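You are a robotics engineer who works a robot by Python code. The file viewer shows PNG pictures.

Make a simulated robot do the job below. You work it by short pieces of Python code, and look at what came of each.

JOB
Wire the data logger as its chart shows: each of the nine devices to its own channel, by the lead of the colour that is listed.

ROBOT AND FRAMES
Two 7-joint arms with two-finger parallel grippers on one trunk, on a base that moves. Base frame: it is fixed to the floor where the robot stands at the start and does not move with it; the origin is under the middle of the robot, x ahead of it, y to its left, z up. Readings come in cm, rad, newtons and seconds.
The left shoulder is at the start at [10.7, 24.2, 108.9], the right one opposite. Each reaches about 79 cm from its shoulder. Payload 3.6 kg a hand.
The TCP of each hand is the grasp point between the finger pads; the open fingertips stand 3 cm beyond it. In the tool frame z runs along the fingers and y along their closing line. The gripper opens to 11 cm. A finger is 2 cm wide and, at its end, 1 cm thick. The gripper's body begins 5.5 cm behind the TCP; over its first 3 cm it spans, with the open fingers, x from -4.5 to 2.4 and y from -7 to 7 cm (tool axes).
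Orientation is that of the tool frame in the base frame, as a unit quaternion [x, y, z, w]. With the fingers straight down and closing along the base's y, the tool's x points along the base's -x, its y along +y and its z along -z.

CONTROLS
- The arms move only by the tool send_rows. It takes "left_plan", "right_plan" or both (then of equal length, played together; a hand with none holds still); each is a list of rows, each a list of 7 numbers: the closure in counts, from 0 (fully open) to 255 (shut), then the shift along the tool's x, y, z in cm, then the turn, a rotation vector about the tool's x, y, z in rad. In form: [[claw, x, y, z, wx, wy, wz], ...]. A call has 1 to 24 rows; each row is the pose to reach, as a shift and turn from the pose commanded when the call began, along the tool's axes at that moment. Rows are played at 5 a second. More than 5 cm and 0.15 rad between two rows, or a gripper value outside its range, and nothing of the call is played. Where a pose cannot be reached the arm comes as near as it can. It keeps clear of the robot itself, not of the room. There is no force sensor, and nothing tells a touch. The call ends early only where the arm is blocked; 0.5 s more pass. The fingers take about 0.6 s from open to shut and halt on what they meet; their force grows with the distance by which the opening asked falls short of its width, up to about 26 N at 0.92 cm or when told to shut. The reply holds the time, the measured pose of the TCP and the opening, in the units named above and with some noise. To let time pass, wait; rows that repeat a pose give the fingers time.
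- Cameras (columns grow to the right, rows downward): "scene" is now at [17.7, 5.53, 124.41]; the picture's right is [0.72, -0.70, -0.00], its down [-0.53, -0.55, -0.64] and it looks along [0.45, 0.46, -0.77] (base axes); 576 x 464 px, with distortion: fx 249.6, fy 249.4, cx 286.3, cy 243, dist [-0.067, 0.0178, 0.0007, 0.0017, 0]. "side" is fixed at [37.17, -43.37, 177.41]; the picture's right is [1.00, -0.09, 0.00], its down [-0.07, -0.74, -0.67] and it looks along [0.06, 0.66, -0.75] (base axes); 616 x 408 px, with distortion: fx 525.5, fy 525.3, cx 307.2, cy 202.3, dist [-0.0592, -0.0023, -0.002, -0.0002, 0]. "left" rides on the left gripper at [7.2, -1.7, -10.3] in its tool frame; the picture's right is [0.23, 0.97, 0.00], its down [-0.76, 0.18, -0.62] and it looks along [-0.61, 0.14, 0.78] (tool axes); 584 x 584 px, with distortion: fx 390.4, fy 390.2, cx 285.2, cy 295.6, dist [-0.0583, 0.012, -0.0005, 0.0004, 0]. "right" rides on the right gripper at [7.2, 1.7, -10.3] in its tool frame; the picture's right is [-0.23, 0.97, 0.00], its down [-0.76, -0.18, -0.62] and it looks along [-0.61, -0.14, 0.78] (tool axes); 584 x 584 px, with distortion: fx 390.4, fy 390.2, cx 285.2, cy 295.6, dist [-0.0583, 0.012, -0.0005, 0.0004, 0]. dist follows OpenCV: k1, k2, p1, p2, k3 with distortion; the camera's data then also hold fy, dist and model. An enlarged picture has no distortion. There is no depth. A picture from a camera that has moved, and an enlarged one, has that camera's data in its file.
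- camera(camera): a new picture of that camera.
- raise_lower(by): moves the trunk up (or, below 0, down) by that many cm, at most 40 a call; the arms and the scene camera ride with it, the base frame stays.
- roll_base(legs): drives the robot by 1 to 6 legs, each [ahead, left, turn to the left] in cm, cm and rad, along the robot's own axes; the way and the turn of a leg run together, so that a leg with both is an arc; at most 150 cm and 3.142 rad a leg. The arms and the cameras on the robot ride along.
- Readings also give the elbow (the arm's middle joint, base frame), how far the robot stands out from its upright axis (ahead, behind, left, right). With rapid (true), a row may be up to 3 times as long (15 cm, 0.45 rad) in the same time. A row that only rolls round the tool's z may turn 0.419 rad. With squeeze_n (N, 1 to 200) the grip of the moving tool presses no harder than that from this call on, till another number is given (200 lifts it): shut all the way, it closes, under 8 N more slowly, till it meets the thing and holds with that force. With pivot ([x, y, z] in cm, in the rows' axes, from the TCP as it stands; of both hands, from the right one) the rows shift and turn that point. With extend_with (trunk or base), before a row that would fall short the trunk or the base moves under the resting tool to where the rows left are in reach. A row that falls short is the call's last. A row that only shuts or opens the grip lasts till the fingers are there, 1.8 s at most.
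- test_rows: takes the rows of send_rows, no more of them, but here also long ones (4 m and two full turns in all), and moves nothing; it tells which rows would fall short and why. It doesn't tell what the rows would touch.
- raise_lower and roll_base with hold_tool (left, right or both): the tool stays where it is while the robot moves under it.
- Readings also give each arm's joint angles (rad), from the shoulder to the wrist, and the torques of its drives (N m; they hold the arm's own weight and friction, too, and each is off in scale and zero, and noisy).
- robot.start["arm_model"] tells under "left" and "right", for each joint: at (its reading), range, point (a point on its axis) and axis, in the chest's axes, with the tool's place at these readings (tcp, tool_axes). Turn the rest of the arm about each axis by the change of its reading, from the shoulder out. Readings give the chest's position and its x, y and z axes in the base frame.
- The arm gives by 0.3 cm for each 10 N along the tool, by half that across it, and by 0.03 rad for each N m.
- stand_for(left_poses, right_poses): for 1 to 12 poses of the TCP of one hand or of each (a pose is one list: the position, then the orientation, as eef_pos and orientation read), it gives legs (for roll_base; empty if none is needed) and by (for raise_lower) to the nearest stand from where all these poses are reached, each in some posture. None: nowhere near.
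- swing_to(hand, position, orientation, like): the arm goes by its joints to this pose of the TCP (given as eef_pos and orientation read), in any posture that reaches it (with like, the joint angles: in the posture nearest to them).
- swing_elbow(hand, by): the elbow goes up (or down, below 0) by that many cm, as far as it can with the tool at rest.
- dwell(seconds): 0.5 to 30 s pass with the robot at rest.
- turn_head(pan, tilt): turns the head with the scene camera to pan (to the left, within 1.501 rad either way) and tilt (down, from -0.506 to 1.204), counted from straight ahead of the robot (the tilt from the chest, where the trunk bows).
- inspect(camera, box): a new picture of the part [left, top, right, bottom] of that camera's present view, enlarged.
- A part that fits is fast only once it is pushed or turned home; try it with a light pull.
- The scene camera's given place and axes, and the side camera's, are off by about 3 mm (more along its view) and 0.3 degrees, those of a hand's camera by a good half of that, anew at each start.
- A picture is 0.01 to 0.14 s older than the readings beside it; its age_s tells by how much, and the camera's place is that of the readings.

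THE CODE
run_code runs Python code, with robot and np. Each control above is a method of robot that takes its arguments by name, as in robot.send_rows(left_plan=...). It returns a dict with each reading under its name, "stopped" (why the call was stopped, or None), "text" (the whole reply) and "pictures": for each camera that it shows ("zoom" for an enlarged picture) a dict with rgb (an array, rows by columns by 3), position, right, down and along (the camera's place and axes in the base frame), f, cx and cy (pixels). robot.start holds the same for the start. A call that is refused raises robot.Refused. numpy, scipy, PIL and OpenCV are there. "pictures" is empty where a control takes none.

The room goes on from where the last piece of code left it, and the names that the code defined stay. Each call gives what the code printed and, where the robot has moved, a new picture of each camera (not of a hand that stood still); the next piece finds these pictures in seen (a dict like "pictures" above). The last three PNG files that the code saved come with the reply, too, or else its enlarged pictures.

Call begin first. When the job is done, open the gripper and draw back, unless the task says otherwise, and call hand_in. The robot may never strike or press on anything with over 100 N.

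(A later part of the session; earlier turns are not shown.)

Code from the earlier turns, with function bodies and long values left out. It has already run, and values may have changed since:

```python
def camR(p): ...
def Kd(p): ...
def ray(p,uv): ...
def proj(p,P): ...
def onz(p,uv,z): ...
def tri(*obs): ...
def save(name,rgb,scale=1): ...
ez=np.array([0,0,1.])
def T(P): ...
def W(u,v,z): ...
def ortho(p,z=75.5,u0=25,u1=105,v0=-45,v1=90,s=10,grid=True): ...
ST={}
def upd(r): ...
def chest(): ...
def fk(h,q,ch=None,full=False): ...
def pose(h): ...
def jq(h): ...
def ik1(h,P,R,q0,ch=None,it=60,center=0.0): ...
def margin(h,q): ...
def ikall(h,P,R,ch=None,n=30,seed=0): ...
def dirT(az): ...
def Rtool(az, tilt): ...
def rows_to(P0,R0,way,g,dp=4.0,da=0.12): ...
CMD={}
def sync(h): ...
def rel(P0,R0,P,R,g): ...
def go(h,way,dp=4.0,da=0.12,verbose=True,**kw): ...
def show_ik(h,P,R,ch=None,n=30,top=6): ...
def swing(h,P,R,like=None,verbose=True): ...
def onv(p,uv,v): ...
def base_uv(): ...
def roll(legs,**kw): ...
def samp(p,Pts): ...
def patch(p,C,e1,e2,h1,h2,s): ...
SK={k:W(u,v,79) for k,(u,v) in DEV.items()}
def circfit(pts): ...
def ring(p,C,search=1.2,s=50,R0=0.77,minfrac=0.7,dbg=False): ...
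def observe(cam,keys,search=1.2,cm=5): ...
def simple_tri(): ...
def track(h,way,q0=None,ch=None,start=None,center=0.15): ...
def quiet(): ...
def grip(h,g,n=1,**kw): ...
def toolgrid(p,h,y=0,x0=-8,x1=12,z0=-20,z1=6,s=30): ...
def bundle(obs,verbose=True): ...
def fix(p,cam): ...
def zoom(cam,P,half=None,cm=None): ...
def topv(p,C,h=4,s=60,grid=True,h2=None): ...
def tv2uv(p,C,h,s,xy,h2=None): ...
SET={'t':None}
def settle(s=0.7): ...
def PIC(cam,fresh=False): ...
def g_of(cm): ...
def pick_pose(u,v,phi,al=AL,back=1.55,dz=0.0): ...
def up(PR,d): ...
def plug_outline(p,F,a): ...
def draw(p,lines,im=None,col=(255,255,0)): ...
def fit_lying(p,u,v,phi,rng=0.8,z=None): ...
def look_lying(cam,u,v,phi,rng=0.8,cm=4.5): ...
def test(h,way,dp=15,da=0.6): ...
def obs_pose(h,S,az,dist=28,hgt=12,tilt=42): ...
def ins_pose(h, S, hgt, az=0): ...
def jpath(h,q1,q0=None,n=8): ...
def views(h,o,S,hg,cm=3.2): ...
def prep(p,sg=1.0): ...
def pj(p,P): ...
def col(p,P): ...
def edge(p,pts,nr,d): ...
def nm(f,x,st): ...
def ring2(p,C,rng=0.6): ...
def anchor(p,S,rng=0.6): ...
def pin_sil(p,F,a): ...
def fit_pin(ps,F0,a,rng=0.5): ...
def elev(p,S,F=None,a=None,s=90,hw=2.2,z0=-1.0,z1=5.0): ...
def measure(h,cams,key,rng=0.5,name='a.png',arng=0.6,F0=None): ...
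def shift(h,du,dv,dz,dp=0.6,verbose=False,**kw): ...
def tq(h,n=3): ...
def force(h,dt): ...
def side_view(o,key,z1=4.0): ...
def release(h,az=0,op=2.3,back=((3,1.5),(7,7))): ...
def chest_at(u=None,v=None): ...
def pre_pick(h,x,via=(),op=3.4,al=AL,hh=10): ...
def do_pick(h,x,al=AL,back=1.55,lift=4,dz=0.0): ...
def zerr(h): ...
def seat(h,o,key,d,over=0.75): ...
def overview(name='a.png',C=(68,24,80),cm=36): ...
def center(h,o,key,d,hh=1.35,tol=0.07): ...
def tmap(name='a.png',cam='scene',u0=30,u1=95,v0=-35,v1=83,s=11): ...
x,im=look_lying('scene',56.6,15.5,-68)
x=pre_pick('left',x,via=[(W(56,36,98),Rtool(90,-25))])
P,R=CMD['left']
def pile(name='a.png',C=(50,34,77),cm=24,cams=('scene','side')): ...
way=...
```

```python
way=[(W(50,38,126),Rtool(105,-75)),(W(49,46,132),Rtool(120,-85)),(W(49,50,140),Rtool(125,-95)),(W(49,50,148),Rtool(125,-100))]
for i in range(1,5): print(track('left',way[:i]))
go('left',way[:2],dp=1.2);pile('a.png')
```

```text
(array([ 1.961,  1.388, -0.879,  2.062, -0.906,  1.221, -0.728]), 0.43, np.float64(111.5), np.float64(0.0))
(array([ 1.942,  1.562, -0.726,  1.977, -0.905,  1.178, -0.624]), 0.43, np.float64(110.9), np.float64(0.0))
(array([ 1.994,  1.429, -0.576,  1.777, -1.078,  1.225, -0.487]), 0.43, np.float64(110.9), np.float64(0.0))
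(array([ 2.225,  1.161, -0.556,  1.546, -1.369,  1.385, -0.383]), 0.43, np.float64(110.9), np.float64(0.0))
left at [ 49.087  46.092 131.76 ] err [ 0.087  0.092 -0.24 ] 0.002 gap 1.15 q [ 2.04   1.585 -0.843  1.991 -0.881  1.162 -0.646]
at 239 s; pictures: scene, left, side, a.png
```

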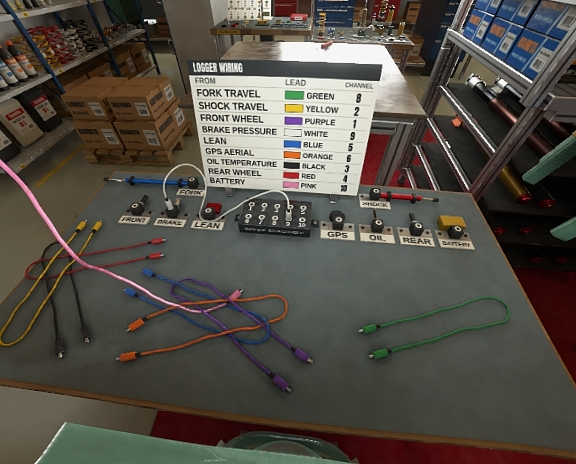

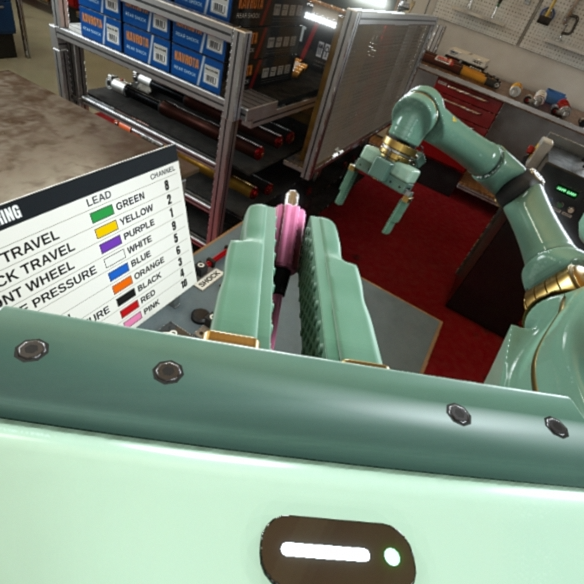

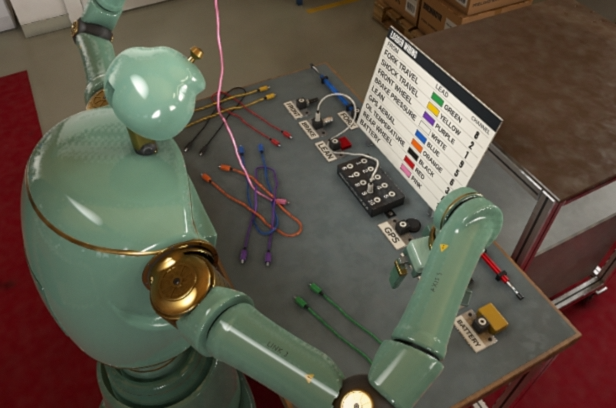

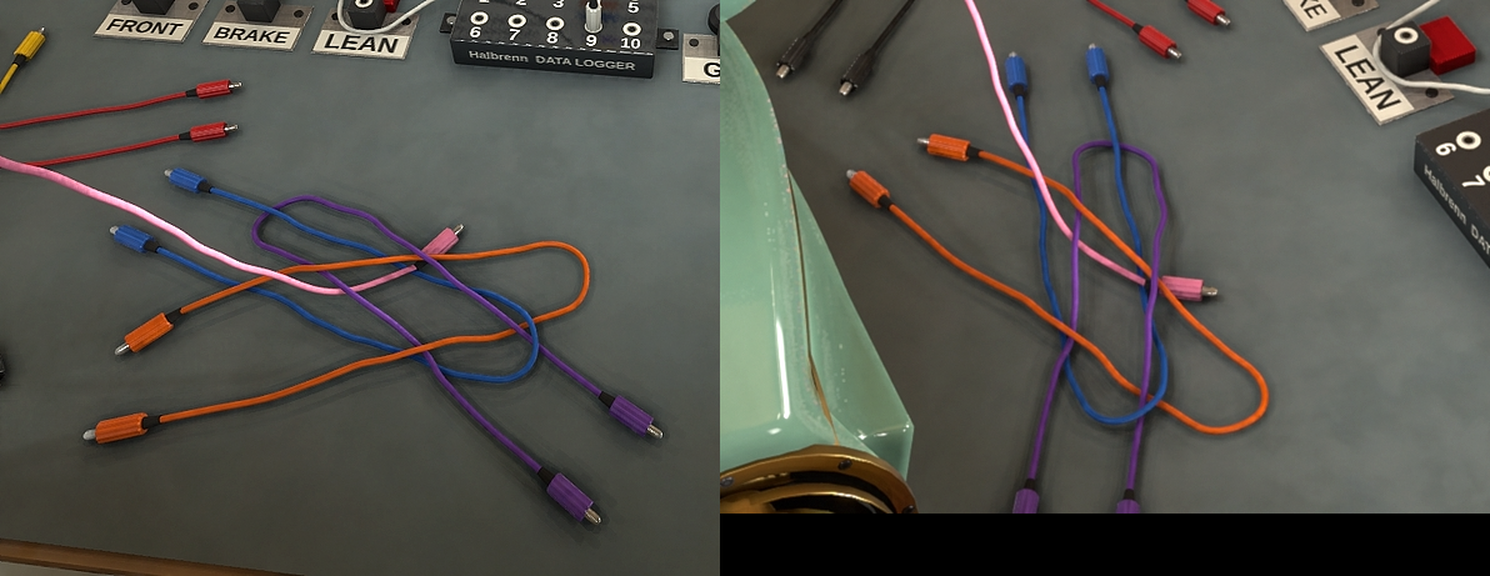

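```python
go('left',way[2],dp=1.0);pile('a.png')
go('left',way[3],dp=1.0);pile('b.png')
```

```text
left at [ 49.136  50.146 139.99 ] err [ 0.136  0.146 -0.01 ] 0.004 gap 1.15 q [ 2.117  1.47  -0.738  1.791 -1.014  1.185 -0.513]
left at [ 48.985  50.281 148.07 ] err [-0.015  0.281  0.07 ] 0.005 gap 1.15 q [ 2.353  1.246 -0.785  1.559 -1.201  1.286 -0.426]
at 246 s; pictures: scene, left, side, a.png, b.png
```

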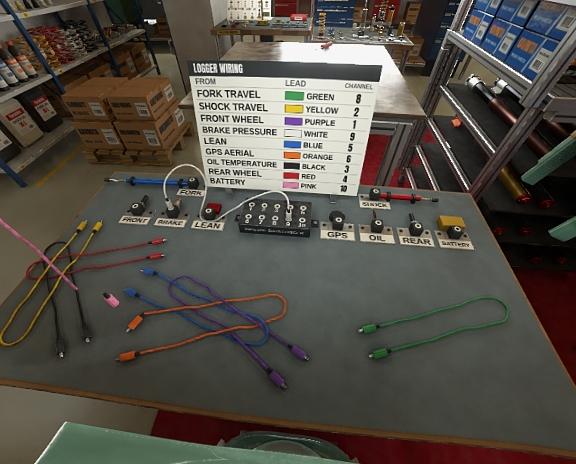

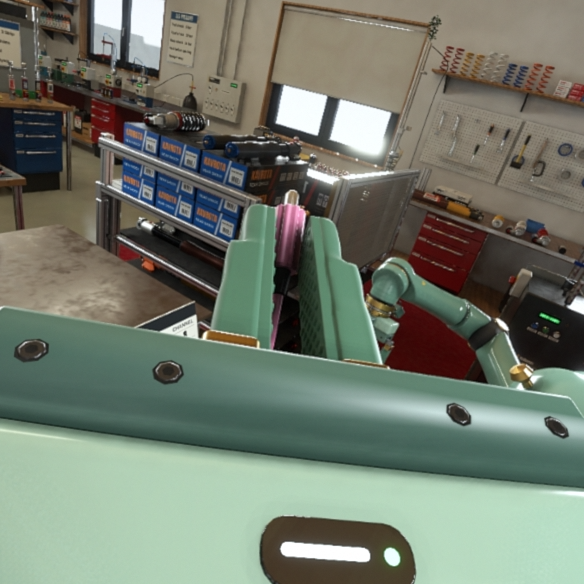

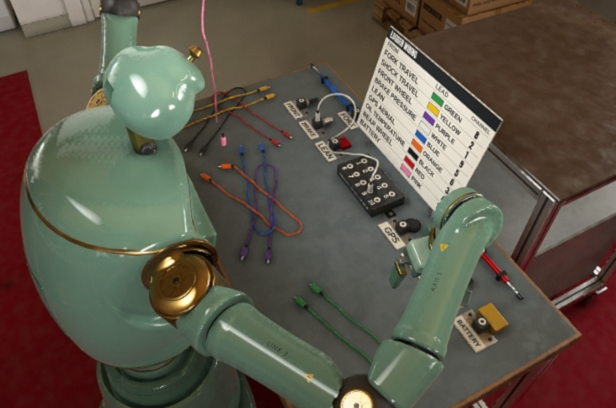

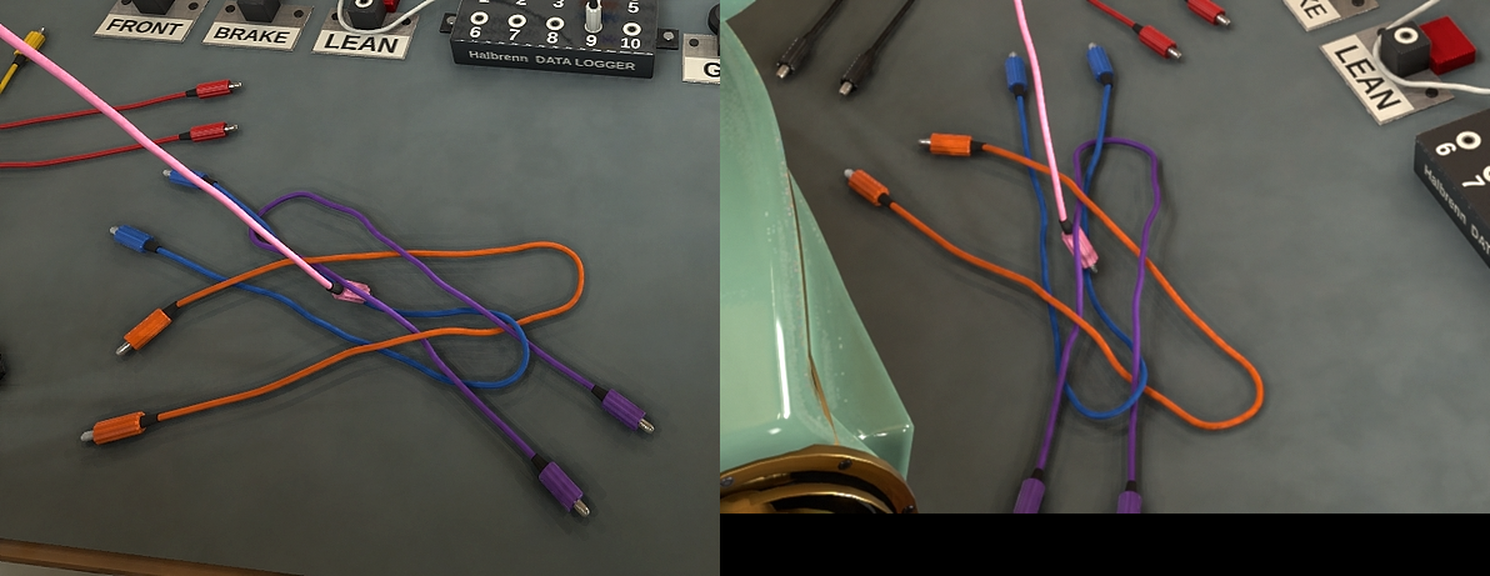

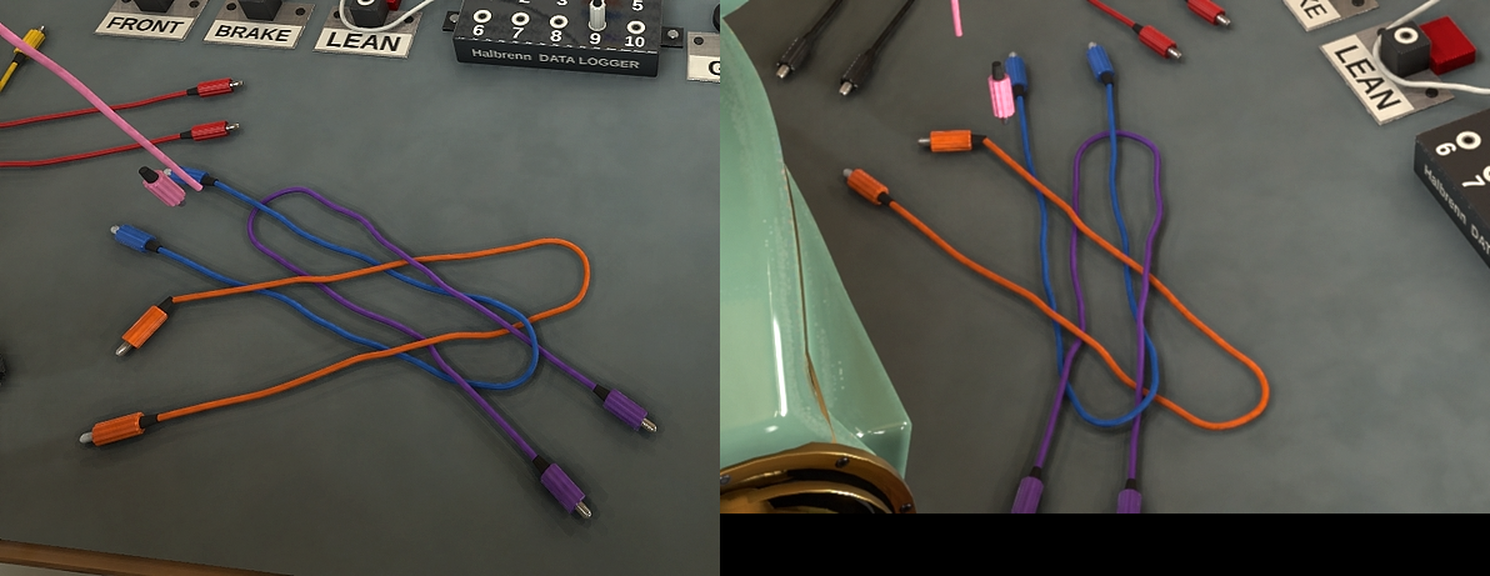

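```python
upd(robot.dwell(seconds=6));SET['t']=ST['time']
pile('a.png',C=(48,50,80),cm=12)
```

```text
at 257 s; pictures: scene, side, a.png
```

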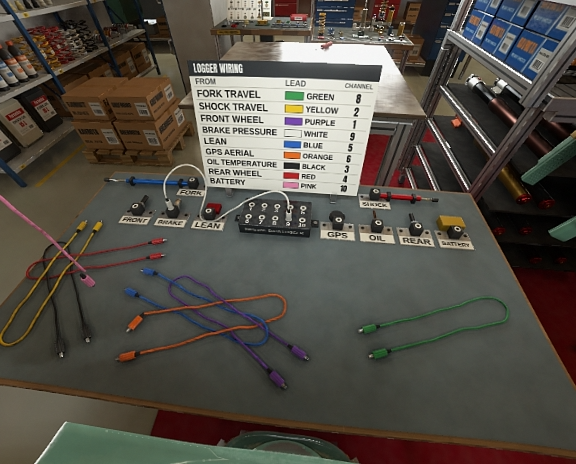

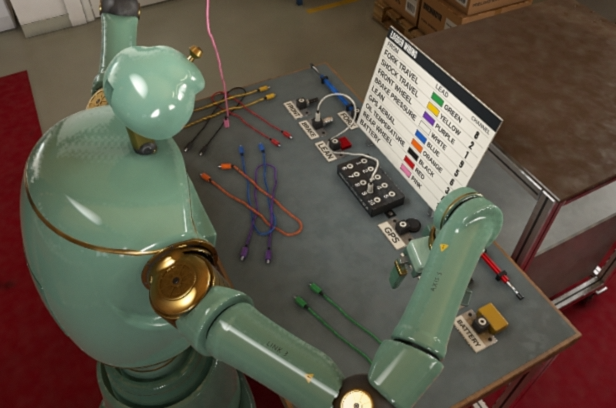

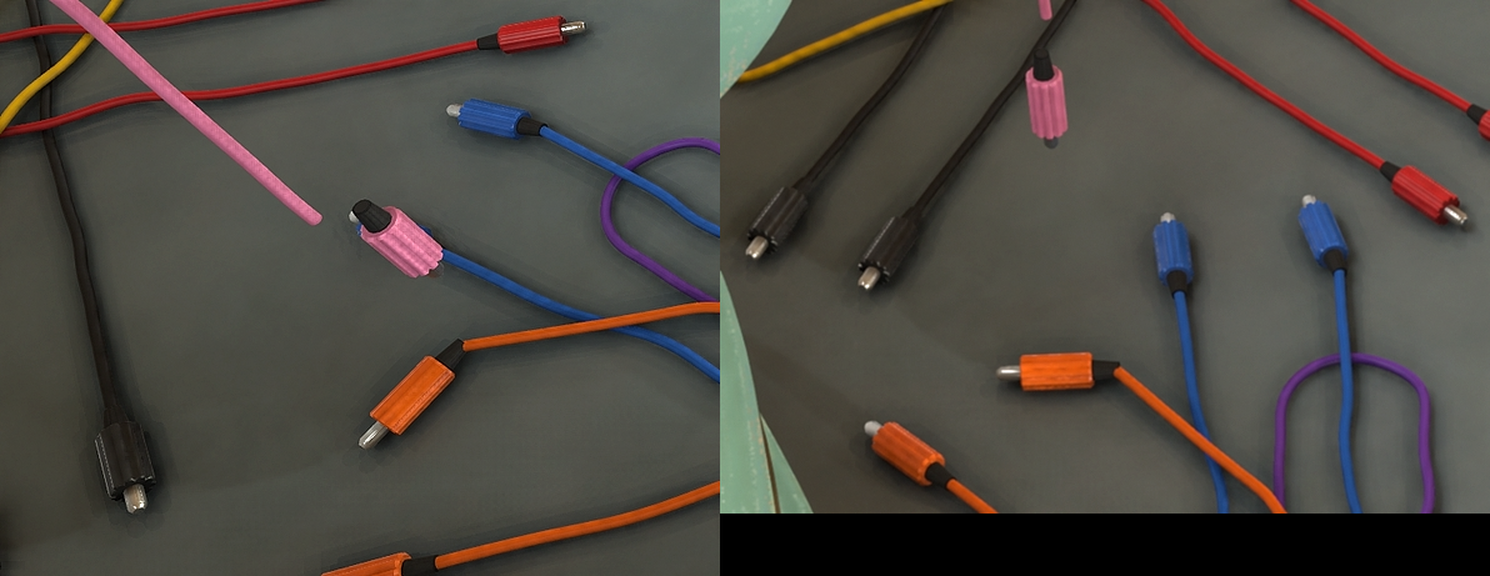

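```python
way=[(W(62,42,147),Rtool(110,-90)),(W(62,40,138),Rtool(105,-80)),(W(62,30,126),Rtool(95,-60)),(W(62,16,110),Rtool(70,-20)),(W(62,12,100),Rtool(30,20)),(W(65,16,95),Rtool(0,35))]
print(track('left',way))
go('left',way[0],dp=0.8,da=0.04)
go('left',way[1],dp=0.7);pile('a.png',C=(60,40,80),cm=20)
```

```text
(array([ 2.277,  0.164, -1.987,  1.877, -2.273,  1.426, -1.751]), 0.38, np.float64(115.8), np.float64(0.0))
left at [ 61.937  42.151 147.   ] err [-0.063  0.151  0.   ] 0.002 gap 1.15 q [ 2.327  0.819 -0.902  1.087 -1.21   1.531 -0.857]
left at [ 61.99   40.184 138.04 ] err [-0.01   0.184  0.04 ] 0.007 gap 1.15 q [ 2.185  0.925 -0.951  1.321 -1.15   1.555 -0.929]
at 269 s; pictures: scene, left, side, a.png
```

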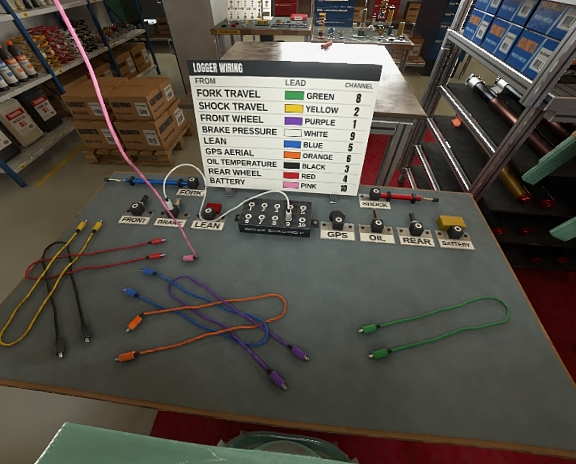

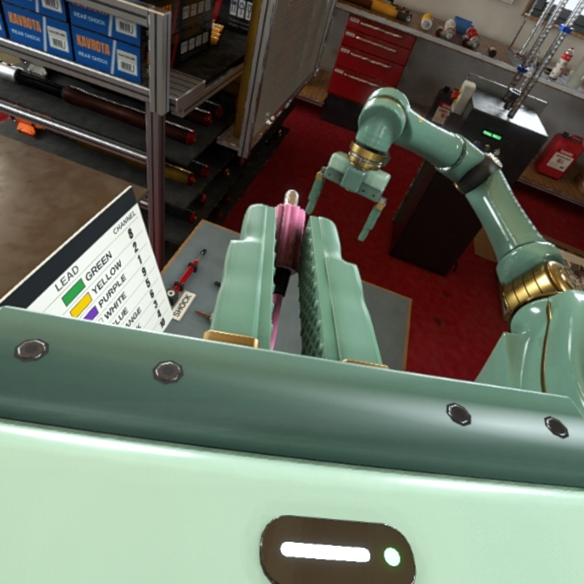

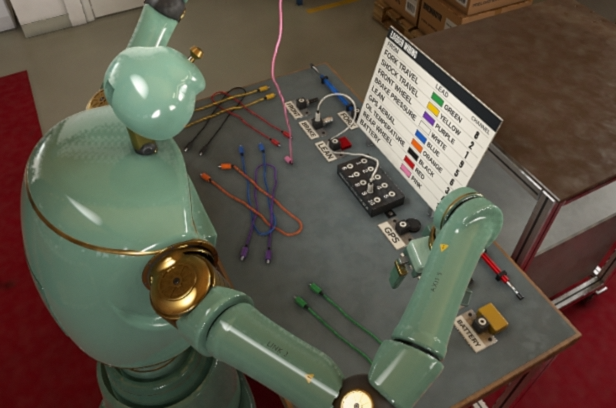

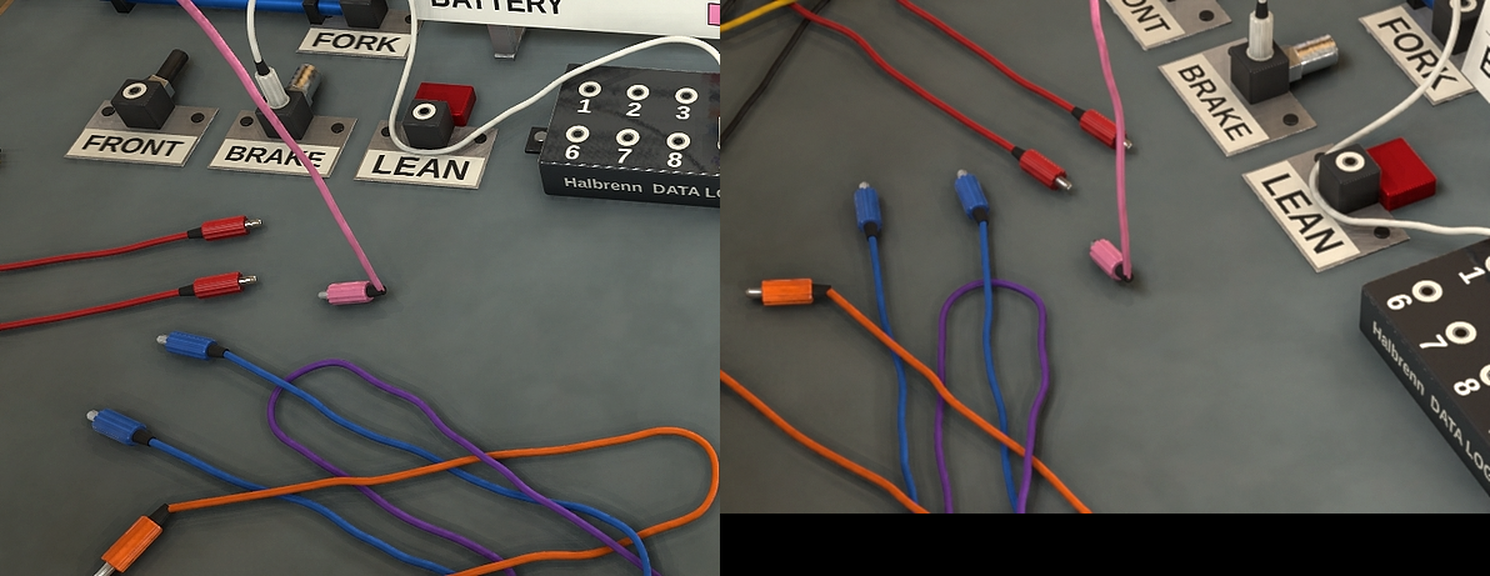

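```python
go('left',way[2:],dp=2,da=0.1)
OP=obs_pose('right',SK[10],88,28,12,42)
print(track('right',[OP]))
go('left',[ins_pose('left',SK[10],9,0)],dp=2)
go('right',[up(OP,5),OP])
go('left',[ins_pose('left',SK[10],3.5,0)],dp=1)
overview('b.png',(66,24,80),cm=28)
d=measure('left',['left','right'],10)
```

```text
left at [64.926 16.03  95.   ] err [-0.074  0.03   0.   ] 0.006 gap 1.16 q [ 2.276  0.166 -1.995  1.887 -2.278  1.417 -1.737]
(array([ 1.607,  0.614, -1.387,  1.175, -1.506,  1.403,  1.62 ]), 0.74, np.float64(103.6), np.float64(0.0))
left at [71.855 17.225 91.87 ] err [-0.292  0.071 -0.204] 0.002 gap 1.16 q [ 2.159  0.161 -2.047  1.635 -2.265  1.283 -1.874]
right at [75.293  1.362 88.44 ] err [ 0.107  0.016 -0.193] 0.003 gap 10.99 q [ 1.599  0.614 -1.363  1.18  -1.527  1.414  1.62 ]
left at [72.234 17.204 86.46 ] err [ 0.087  0.051 -0.114] 0.003 gap 1.16 q [ 2.068  0.134 -2.094  1.609 -2.358  1.237 -1.791]
offset [ 0.13 -0.01  3.5 ] score 1.13 model [0.06 0.04 3.4 ] anch [(array([-0.07, -0.04,  0.  ]), np.float64(1.003), np.float64(2.38)), (array([-0.01, -0.23,  0.  ]), np.float64(1.005), np.float64(1.94))]
at 283 s; pictures: scene, right, left, side, b.png, a.png
```

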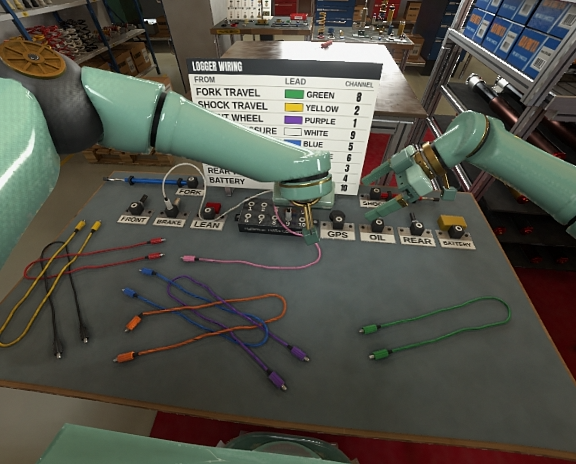

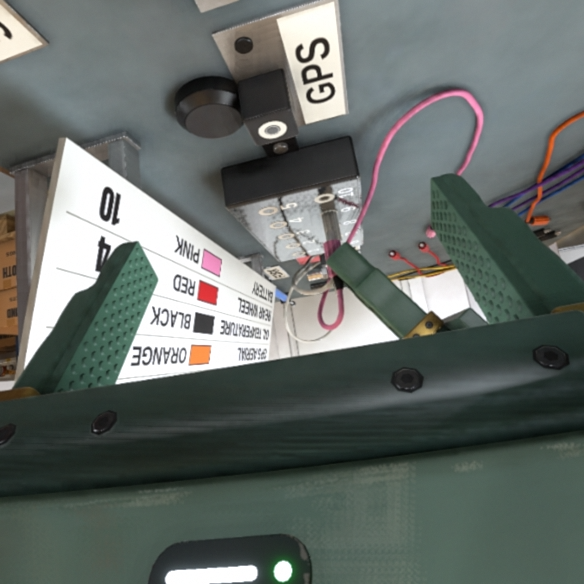

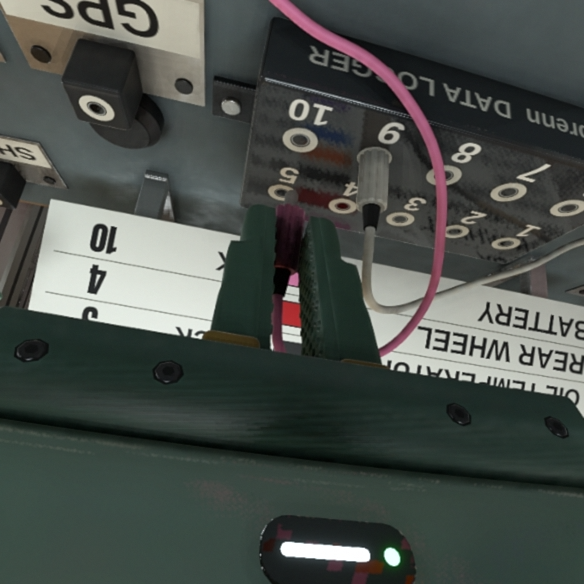

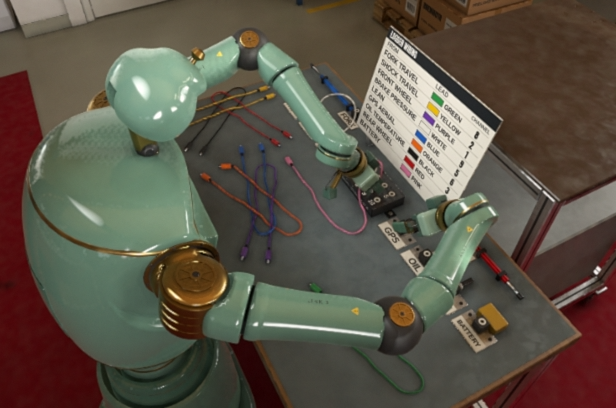

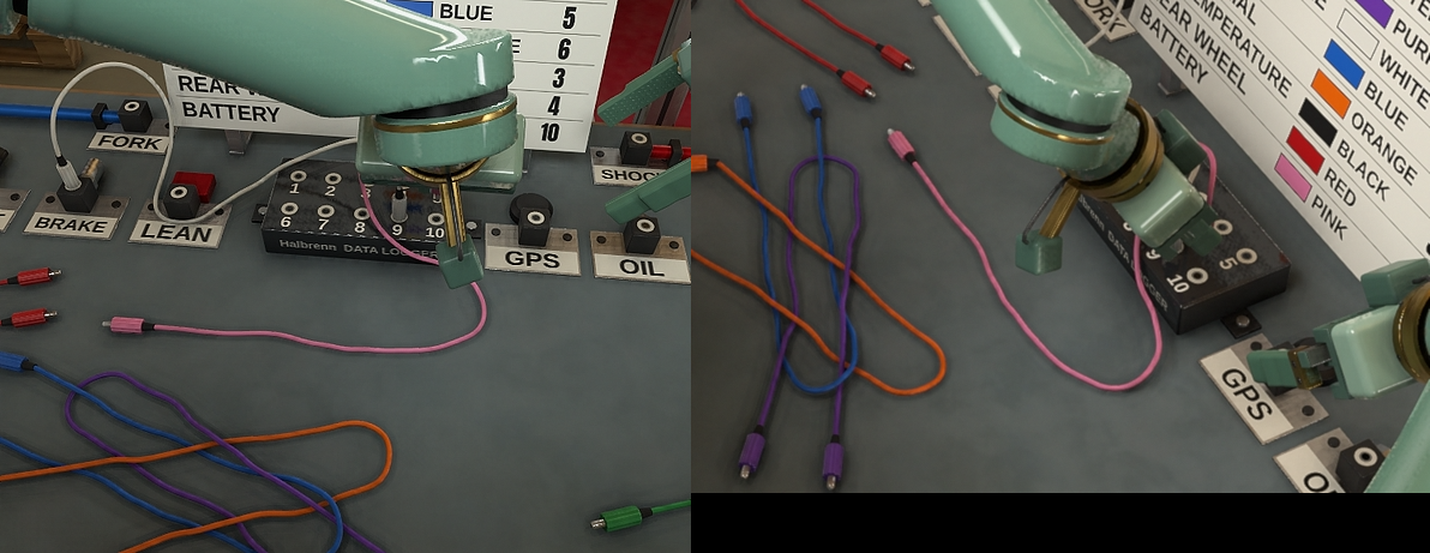

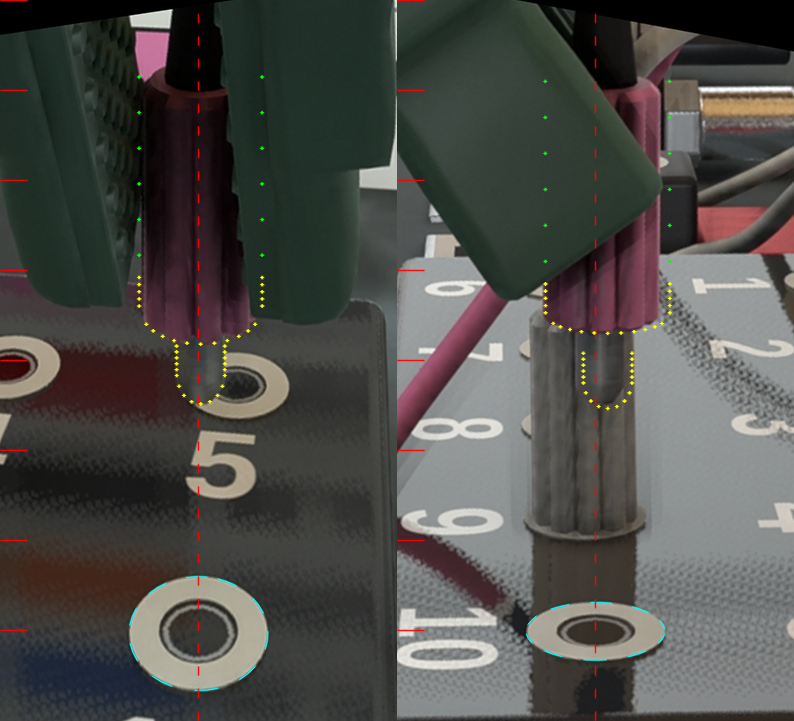

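```python
def pin_sil(p,F,a):
    n=np.cross(a,F-p['position']);n/=np.linalg.norm(n);b=np.cross(a,n);tow=np.sign(b@(p['position']-F))*b;pts=[];nr=[]
    v=(F-p['position']);v/=np.linalg.norm(v);ap=a-v*(a@v);ap/=np.linalg.norm(ap)
    for sg in(1,-1):
        for s in np.linspace(.42,.75,6): pts.append(F+s*a+sg*.265*n);nr.append(sg*n)
        for s in np.linspace(-.4,-.03,6): pts.append(F+s*a+sg*.645*n);nr.append(sg*n)
    for t in np.linspace(-1.2,1.2,7): m=np.sin(t)*n+np.cos(t)*ap;pts.append(F+.74*a+.26*m);nr.append(m)
    for t in np.linspace(-1.1,1.1,11): pts.append(F+.63*(np.sin(t)*n+np.cos(t)*tow));nr.append(ap)
    return np.array(pts),np.array(nr)
d=measure('left',['left','right'],10,name=None)
d=center('left','right',10,d)
if d is not None: ok=seat('left','right',10,d)
```

```text
offset [ 0.05 -0.01  3.52] score 1.26 model [0.06 0.04 3.4 ] anch [(array([-0.07, -0.04,  0.  ]), np.float64(1.004), np.float64(2.35)), (array([-0.01, -0.23,  0.  ]), np.float64(1.004), np.float64(1.94))]
offset [-0.06 -0.05  1.4 ] score 1.35 model [-0.18  0.01  1.3 ] anch [(array([0.03, 0.  , 0.  ]), np.float64(0.99), np.float64(2.09)), (array([-0.02, -0.26,  0.  ]), np.float64(1.002), np.float64(1.52))]
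offset [-0.01  0.05  1.33] score 1.33 model [0.03 0.02 1.19] anch [(array([0.07, 0.07, 0.  ]), np.float64(0.996), np.float64(2.01)), (array([-0.02, -0.26,  0.  ]), np.float64(0.994), np.float64(1.45))]
 asked 0.45 face at 0.63 gap 1.16
 asked -0.55 face at 0.08 gap 1.16
 asked -0.75 face at 0.07 gap 1.16
 asked 0.17 face at 0.10 gap 1.16
SEATED
at 292 s; pictures: scene, left, side, b.png, a.png
```

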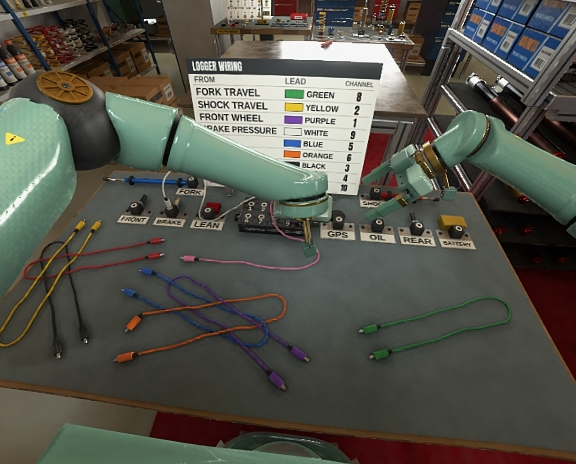

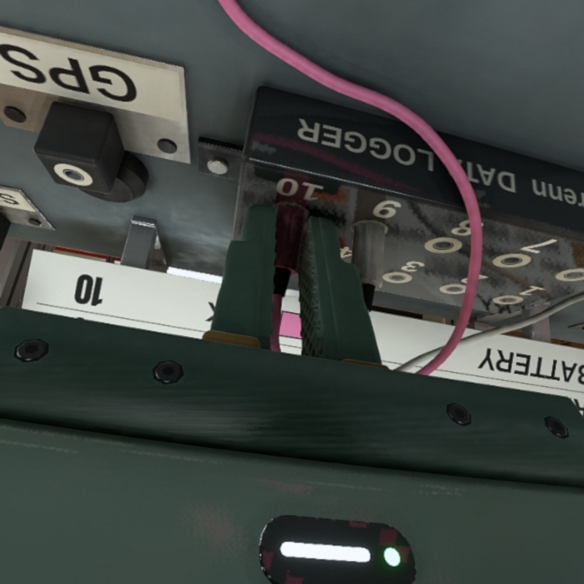

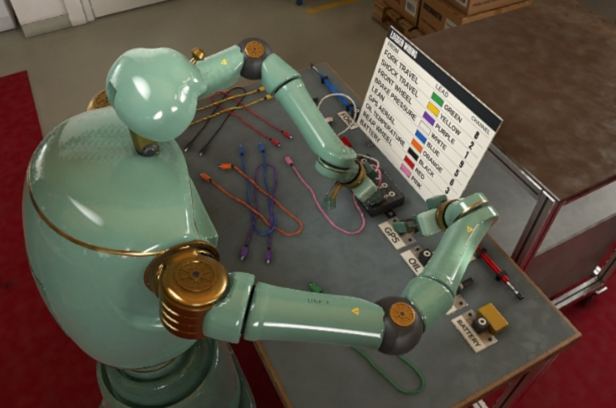

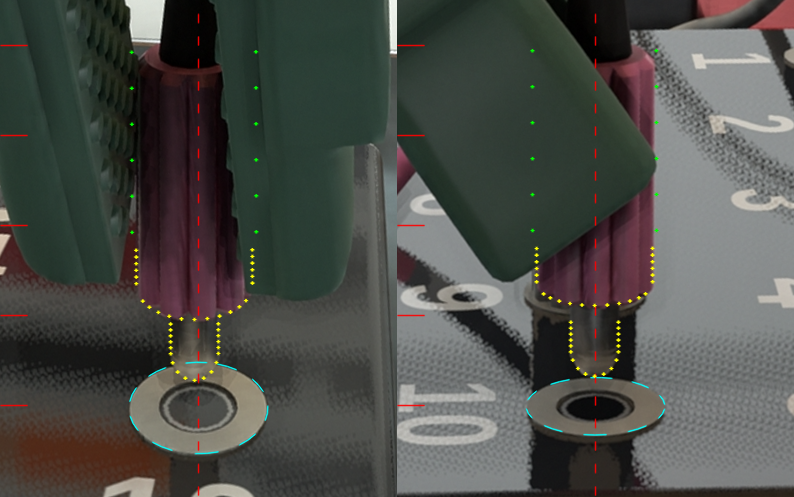

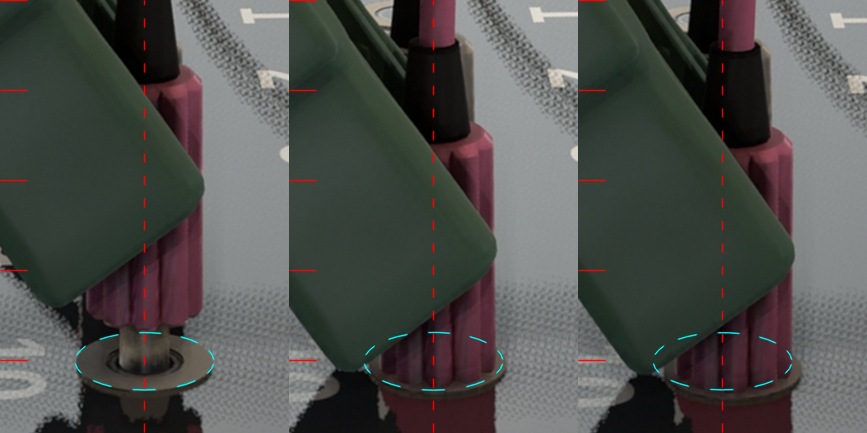

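```python
release('left',op=1.9,back=((3,2),(7,9)))
zb=zoom('right',SK[10]+3*ez,cm=9);save('b.png',zb['rgb'][::-1,::-1],0.8)
go('left',[(W(62,26,102),Rtool(0,25)),(W(60,62,104),Rtool(10,10))])
go('right',[(W(62,-10,103),Rtool(88,15))])
QB=np.array([2.2,0.9,-1.85,1.95,-1.85,1.85,-2.2]);QO=np.array([2.2,1.0,-1.55,1.85,-1.95,2.1,1.5])
def reposture(h,P,R,like,show=False):
    q,e=ik1(h,P,R,like,center=0.2);print('goal',q,round(e,3),'margin',round(margin(h,q),2))
    if e>0.2: return False
    q0=jq(h);pp=[fk(h,q0+(q-q0)*t) for t in np.linspace(0,1,12)];tp=np.array([T(p) for p,_ in pp])
    print('tcp range',tp.min(0).round(0),tp.max(0).round(0))
    if tp[:,2].min()<94 or tp[:,0].max()>76: print('NOT SWINGING');return False
    return swing(h,P,R,q)
reposture('right',W(58,-4,103),Rtool(-40,0),QB)
x,im=look_lying('scene',60.7,44.3,92,rng=1.2);save('a.png',im)
PR=pick_pose(*x,back=1.65)
print(track('right',[(W(58,20,100),Rtool(-80,-35)),up(PR,10),PR]))
```

```text
left grip 210 gap 2.0
left at [65.185 17.153 91.86 ] err [ 0.019 -0.02  -0.17 ] 0.003 gap 2.0 q [ 2.244  0.176 -2.044  1.911 -2.335  1.384 -1.679]
!! short left err 4.652184249424529 0.04358721130978472 time: 299.7
left_eef_pos: [34.99, 75.44, 103.51]
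left_orientation: [-0.26, 0.96, 0.025, 0.103]
left_finger_gap: 2.0
left_joint angles: [2.944, 1.19, -2.503, 1.868, -1.857, 1.74, -3.016]
left_joint torques: [8.64, -9.93, 7.33, -2.62, -0.12, 0.07, -0.01]
left_elbow: [2.56, 74.5, 119.23]
left hand out of reach, approached as far as the arm can: row 13 (row 13: joint 1, 3, 7 at its end (1 is at the sh
right at [ 62.048 -10.006 102.77 ] err [ 0.048 -0.006 -0.23 ] 0.005 gap 10.99 q [ 2.093  1.012 -1.531  1.787 -1.833  1.955  1.798]
goal [ 2.307  0.803 -1.725  1.946 -1.851  2.003 -1.977] 0.0 margin 0.57
tcp range [ 58. -10. 102.] [ 62.  -4. 103.]
right at [ 58.158  -3.971 102.96 ] err [ 0.158  0.029 -0.04 ] 0.004 q [ 2.318  0.806 -1.744  1.95  -1.838  1.984 -1.97 ] t 305.5
scene plug [61.37 43.79 91.21]
(array([ 1.366, -0.14 , -1.546,  1.053, -1.608,  0.67 , -0.89 ]), 0.26, np.float64(94.8), np.float64(0.0))
at 306 s; pictures: scene, right, left, side, b.png, a.png
```

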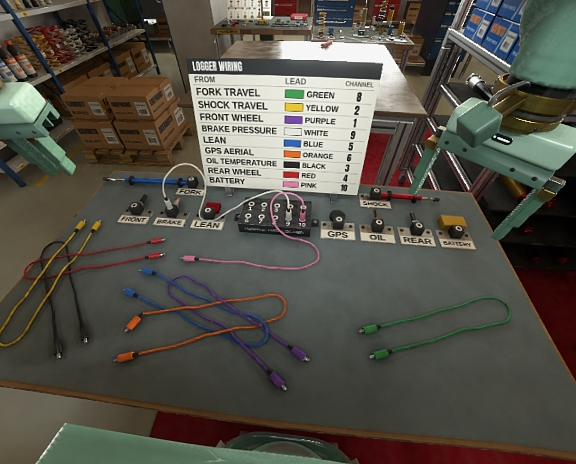

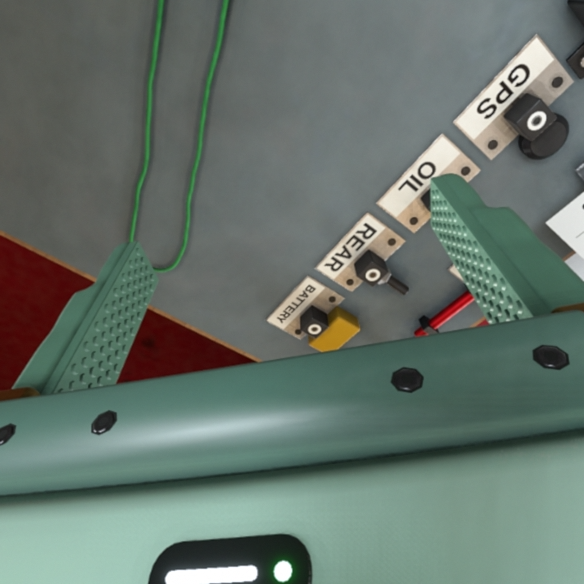

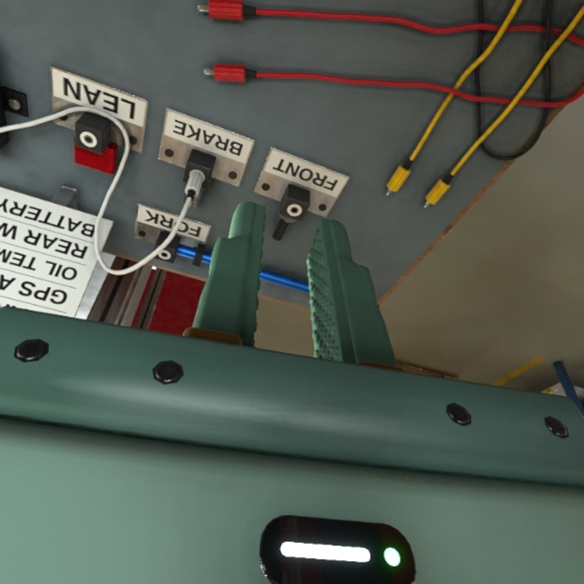

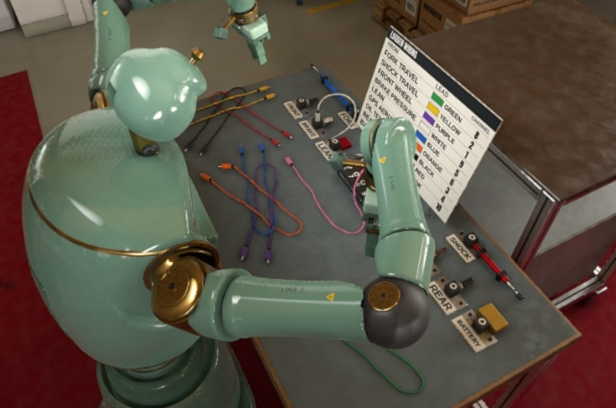

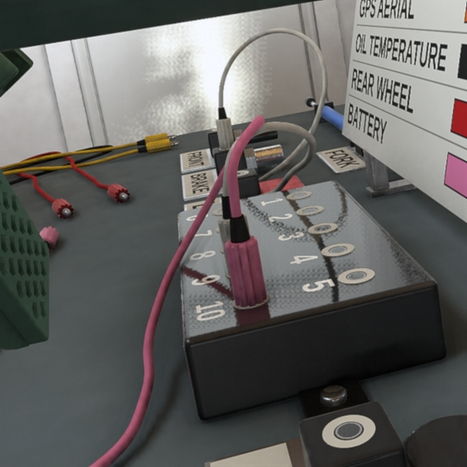

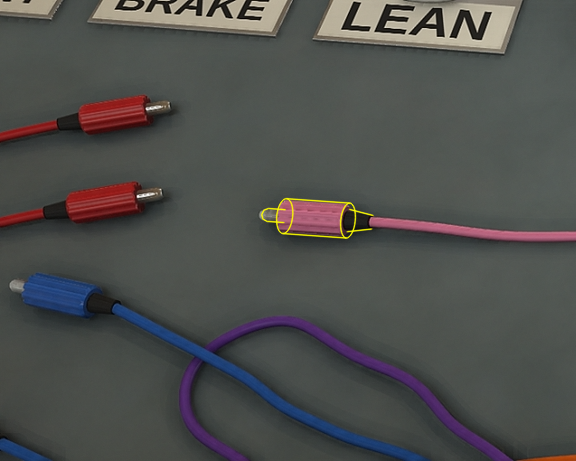

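```python
reposture('left',W(60,62,105),Rtool(-80,15),QO)
grip('left',0)
x=pre_pick('right',x,via=[(W(58,20,100),Rtool(-80,-35))])
if x is not None: PR=do_pick('right',x,back=1.65)
carry=[(W(58,34,90),Rtool(-88,-35)),(W(56,14,92),Rtool(-65,0)),(W(58,-6,92),Rtool(-40,15)),(W(66,-19,91),Rtool(-12,35)),ins_pose('right',SK['BATTERY'],3,-12)]
print(track('right',carry))
OP=obs_pose('left',SK['BATTERY'],-72,28,15,40);print(track('left',[(W(64,30,100),Rtool(-75,35)),OP]))
```

```text
goal [ 2.279  1.298 -1.657  1.489 -2.068  2.305  1.179] 0.0 margin 0.56
tcp range [ 60.  57. 103.] [ 61.  62. 105.]
left at [ 59.938  61.971 104.88 ] err [-0.062 -0.029 -0.12 ] 0.004 q [ 2.285  1.302 -1.663  1.496 -2.065  2.299  1.185] t 310.6
left grip 0 gap 11.0
track (array([ 1.376, -0.139, -1.545,  1.057, -1.609,  0.673, -0.885]), 0.26, np.float64(94.7), np.float64(0.0))
right grip 175 gap 3.43
right at [61.596 40.576 81.06 ] err [0.154 0.218 0.02 ] 0.003 gap 3.43 q [ 1.307 -0.148 -1.379  1.08  -1.831  0.819 -0.874]
right plug [61.44 43.91 91.53]
right plug [61.36 43.72 91.6 ]
right at [61.451 40.289 78.55 ] err [-0.005  0.098  0.01 ] 0.004 gap 3.43 q [ 1.264 -0.157 -1.381  1.026 -1.799  0.801 -0.96 ]
right grip 255 gap 1.18
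right at [61.544 40.253 82.44 ] err [ 0.088  0.061 -0.1  ] 0.004 gap 1.18 q [ 1.335 -0.127 -1.382  1.127 -1.836  0.834 -0.836]
(array([ 1.891,  1.065, -1.892,  1.726, -2.447,  1.128, -2.334]), 0.31, np.float64(98.4), np.float64(0.0))
(array([ 1.682, -0.327, -1.386,  0.67 , -1.912,  1.101,  2.496]), 0.07, np.float64(103.4), np.float64(0.0))
at 322 s; pictures: scene, right, left, side, a.png
```

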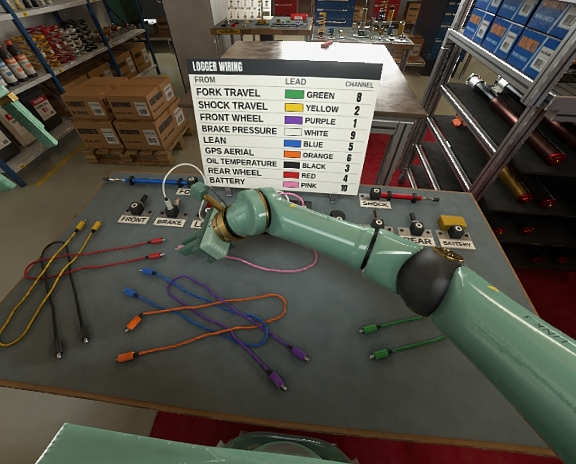

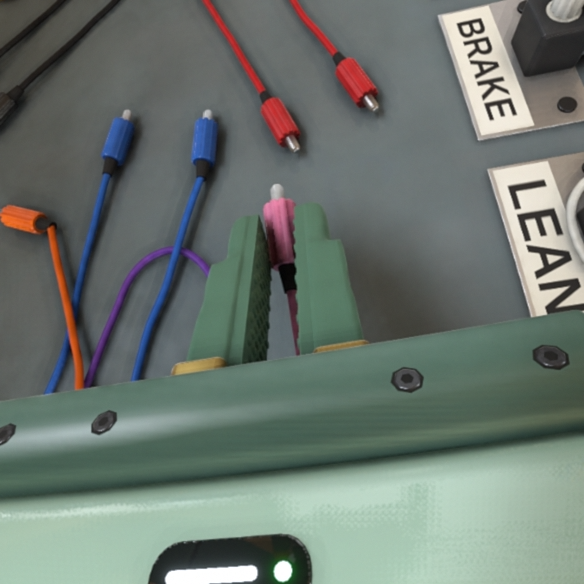

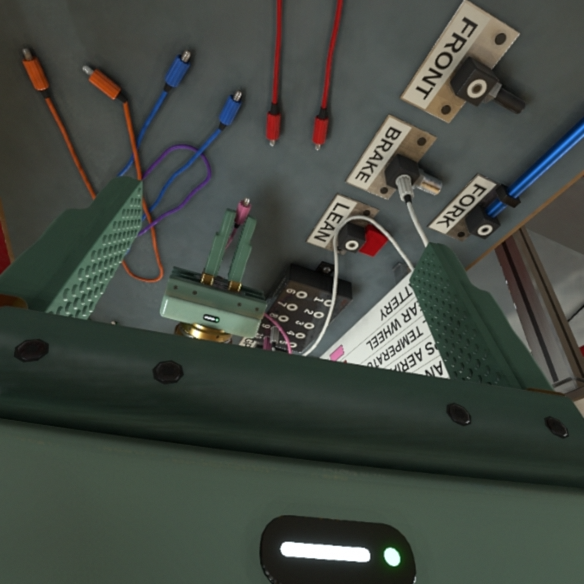

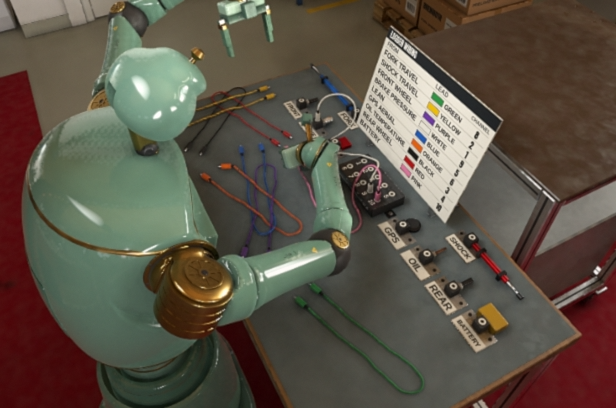

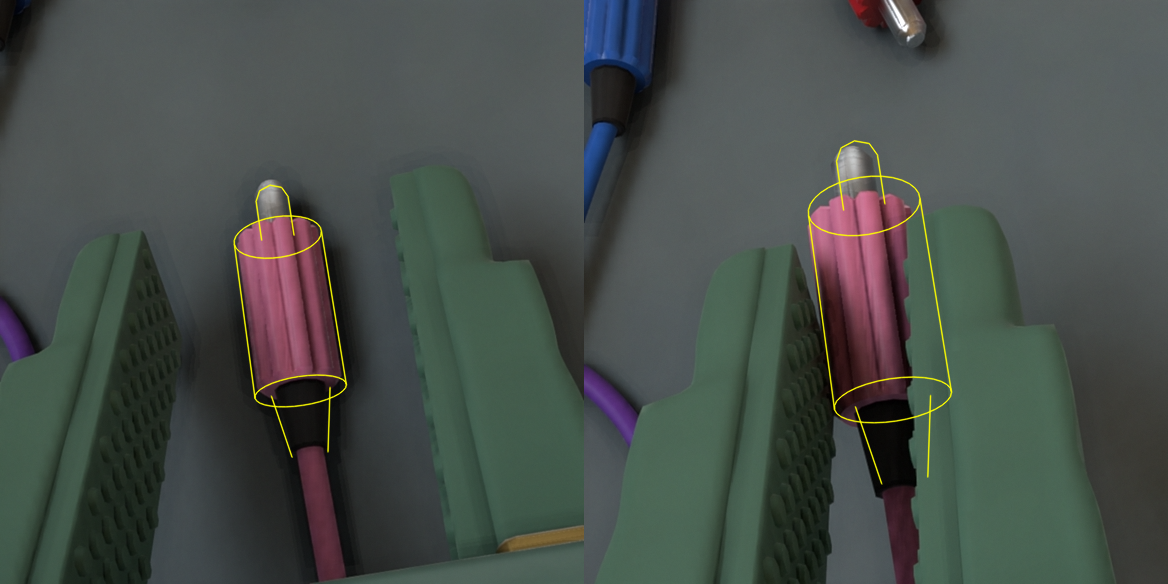

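```python
go('right',carry[:2],dp=2.5,da=0.1);overview('a.png',(66,14,80),cm=25)
go('right',carry[2:4],dp=2,da=0.1);overview('b.png',(70,-2,82),cm=28)
```

```text
right at [56.043 14.132 92.24 ] err [0.043 0.132 0.24 ] 0.006 gap 1.18 q [ 2.08   0.281 -1.772  1.852 -1.859  1.656 -0.977]
right at [ 66.107 -18.912  91.16 ] err [0.107 0.088 0.16 ] 0.003 gap 1.18 q [ 2.388  1.182 -2.269  2.14  -2.459  1.279 -2.183]
at 331 s; pictures: scene, right, side, a.png, b.png
```

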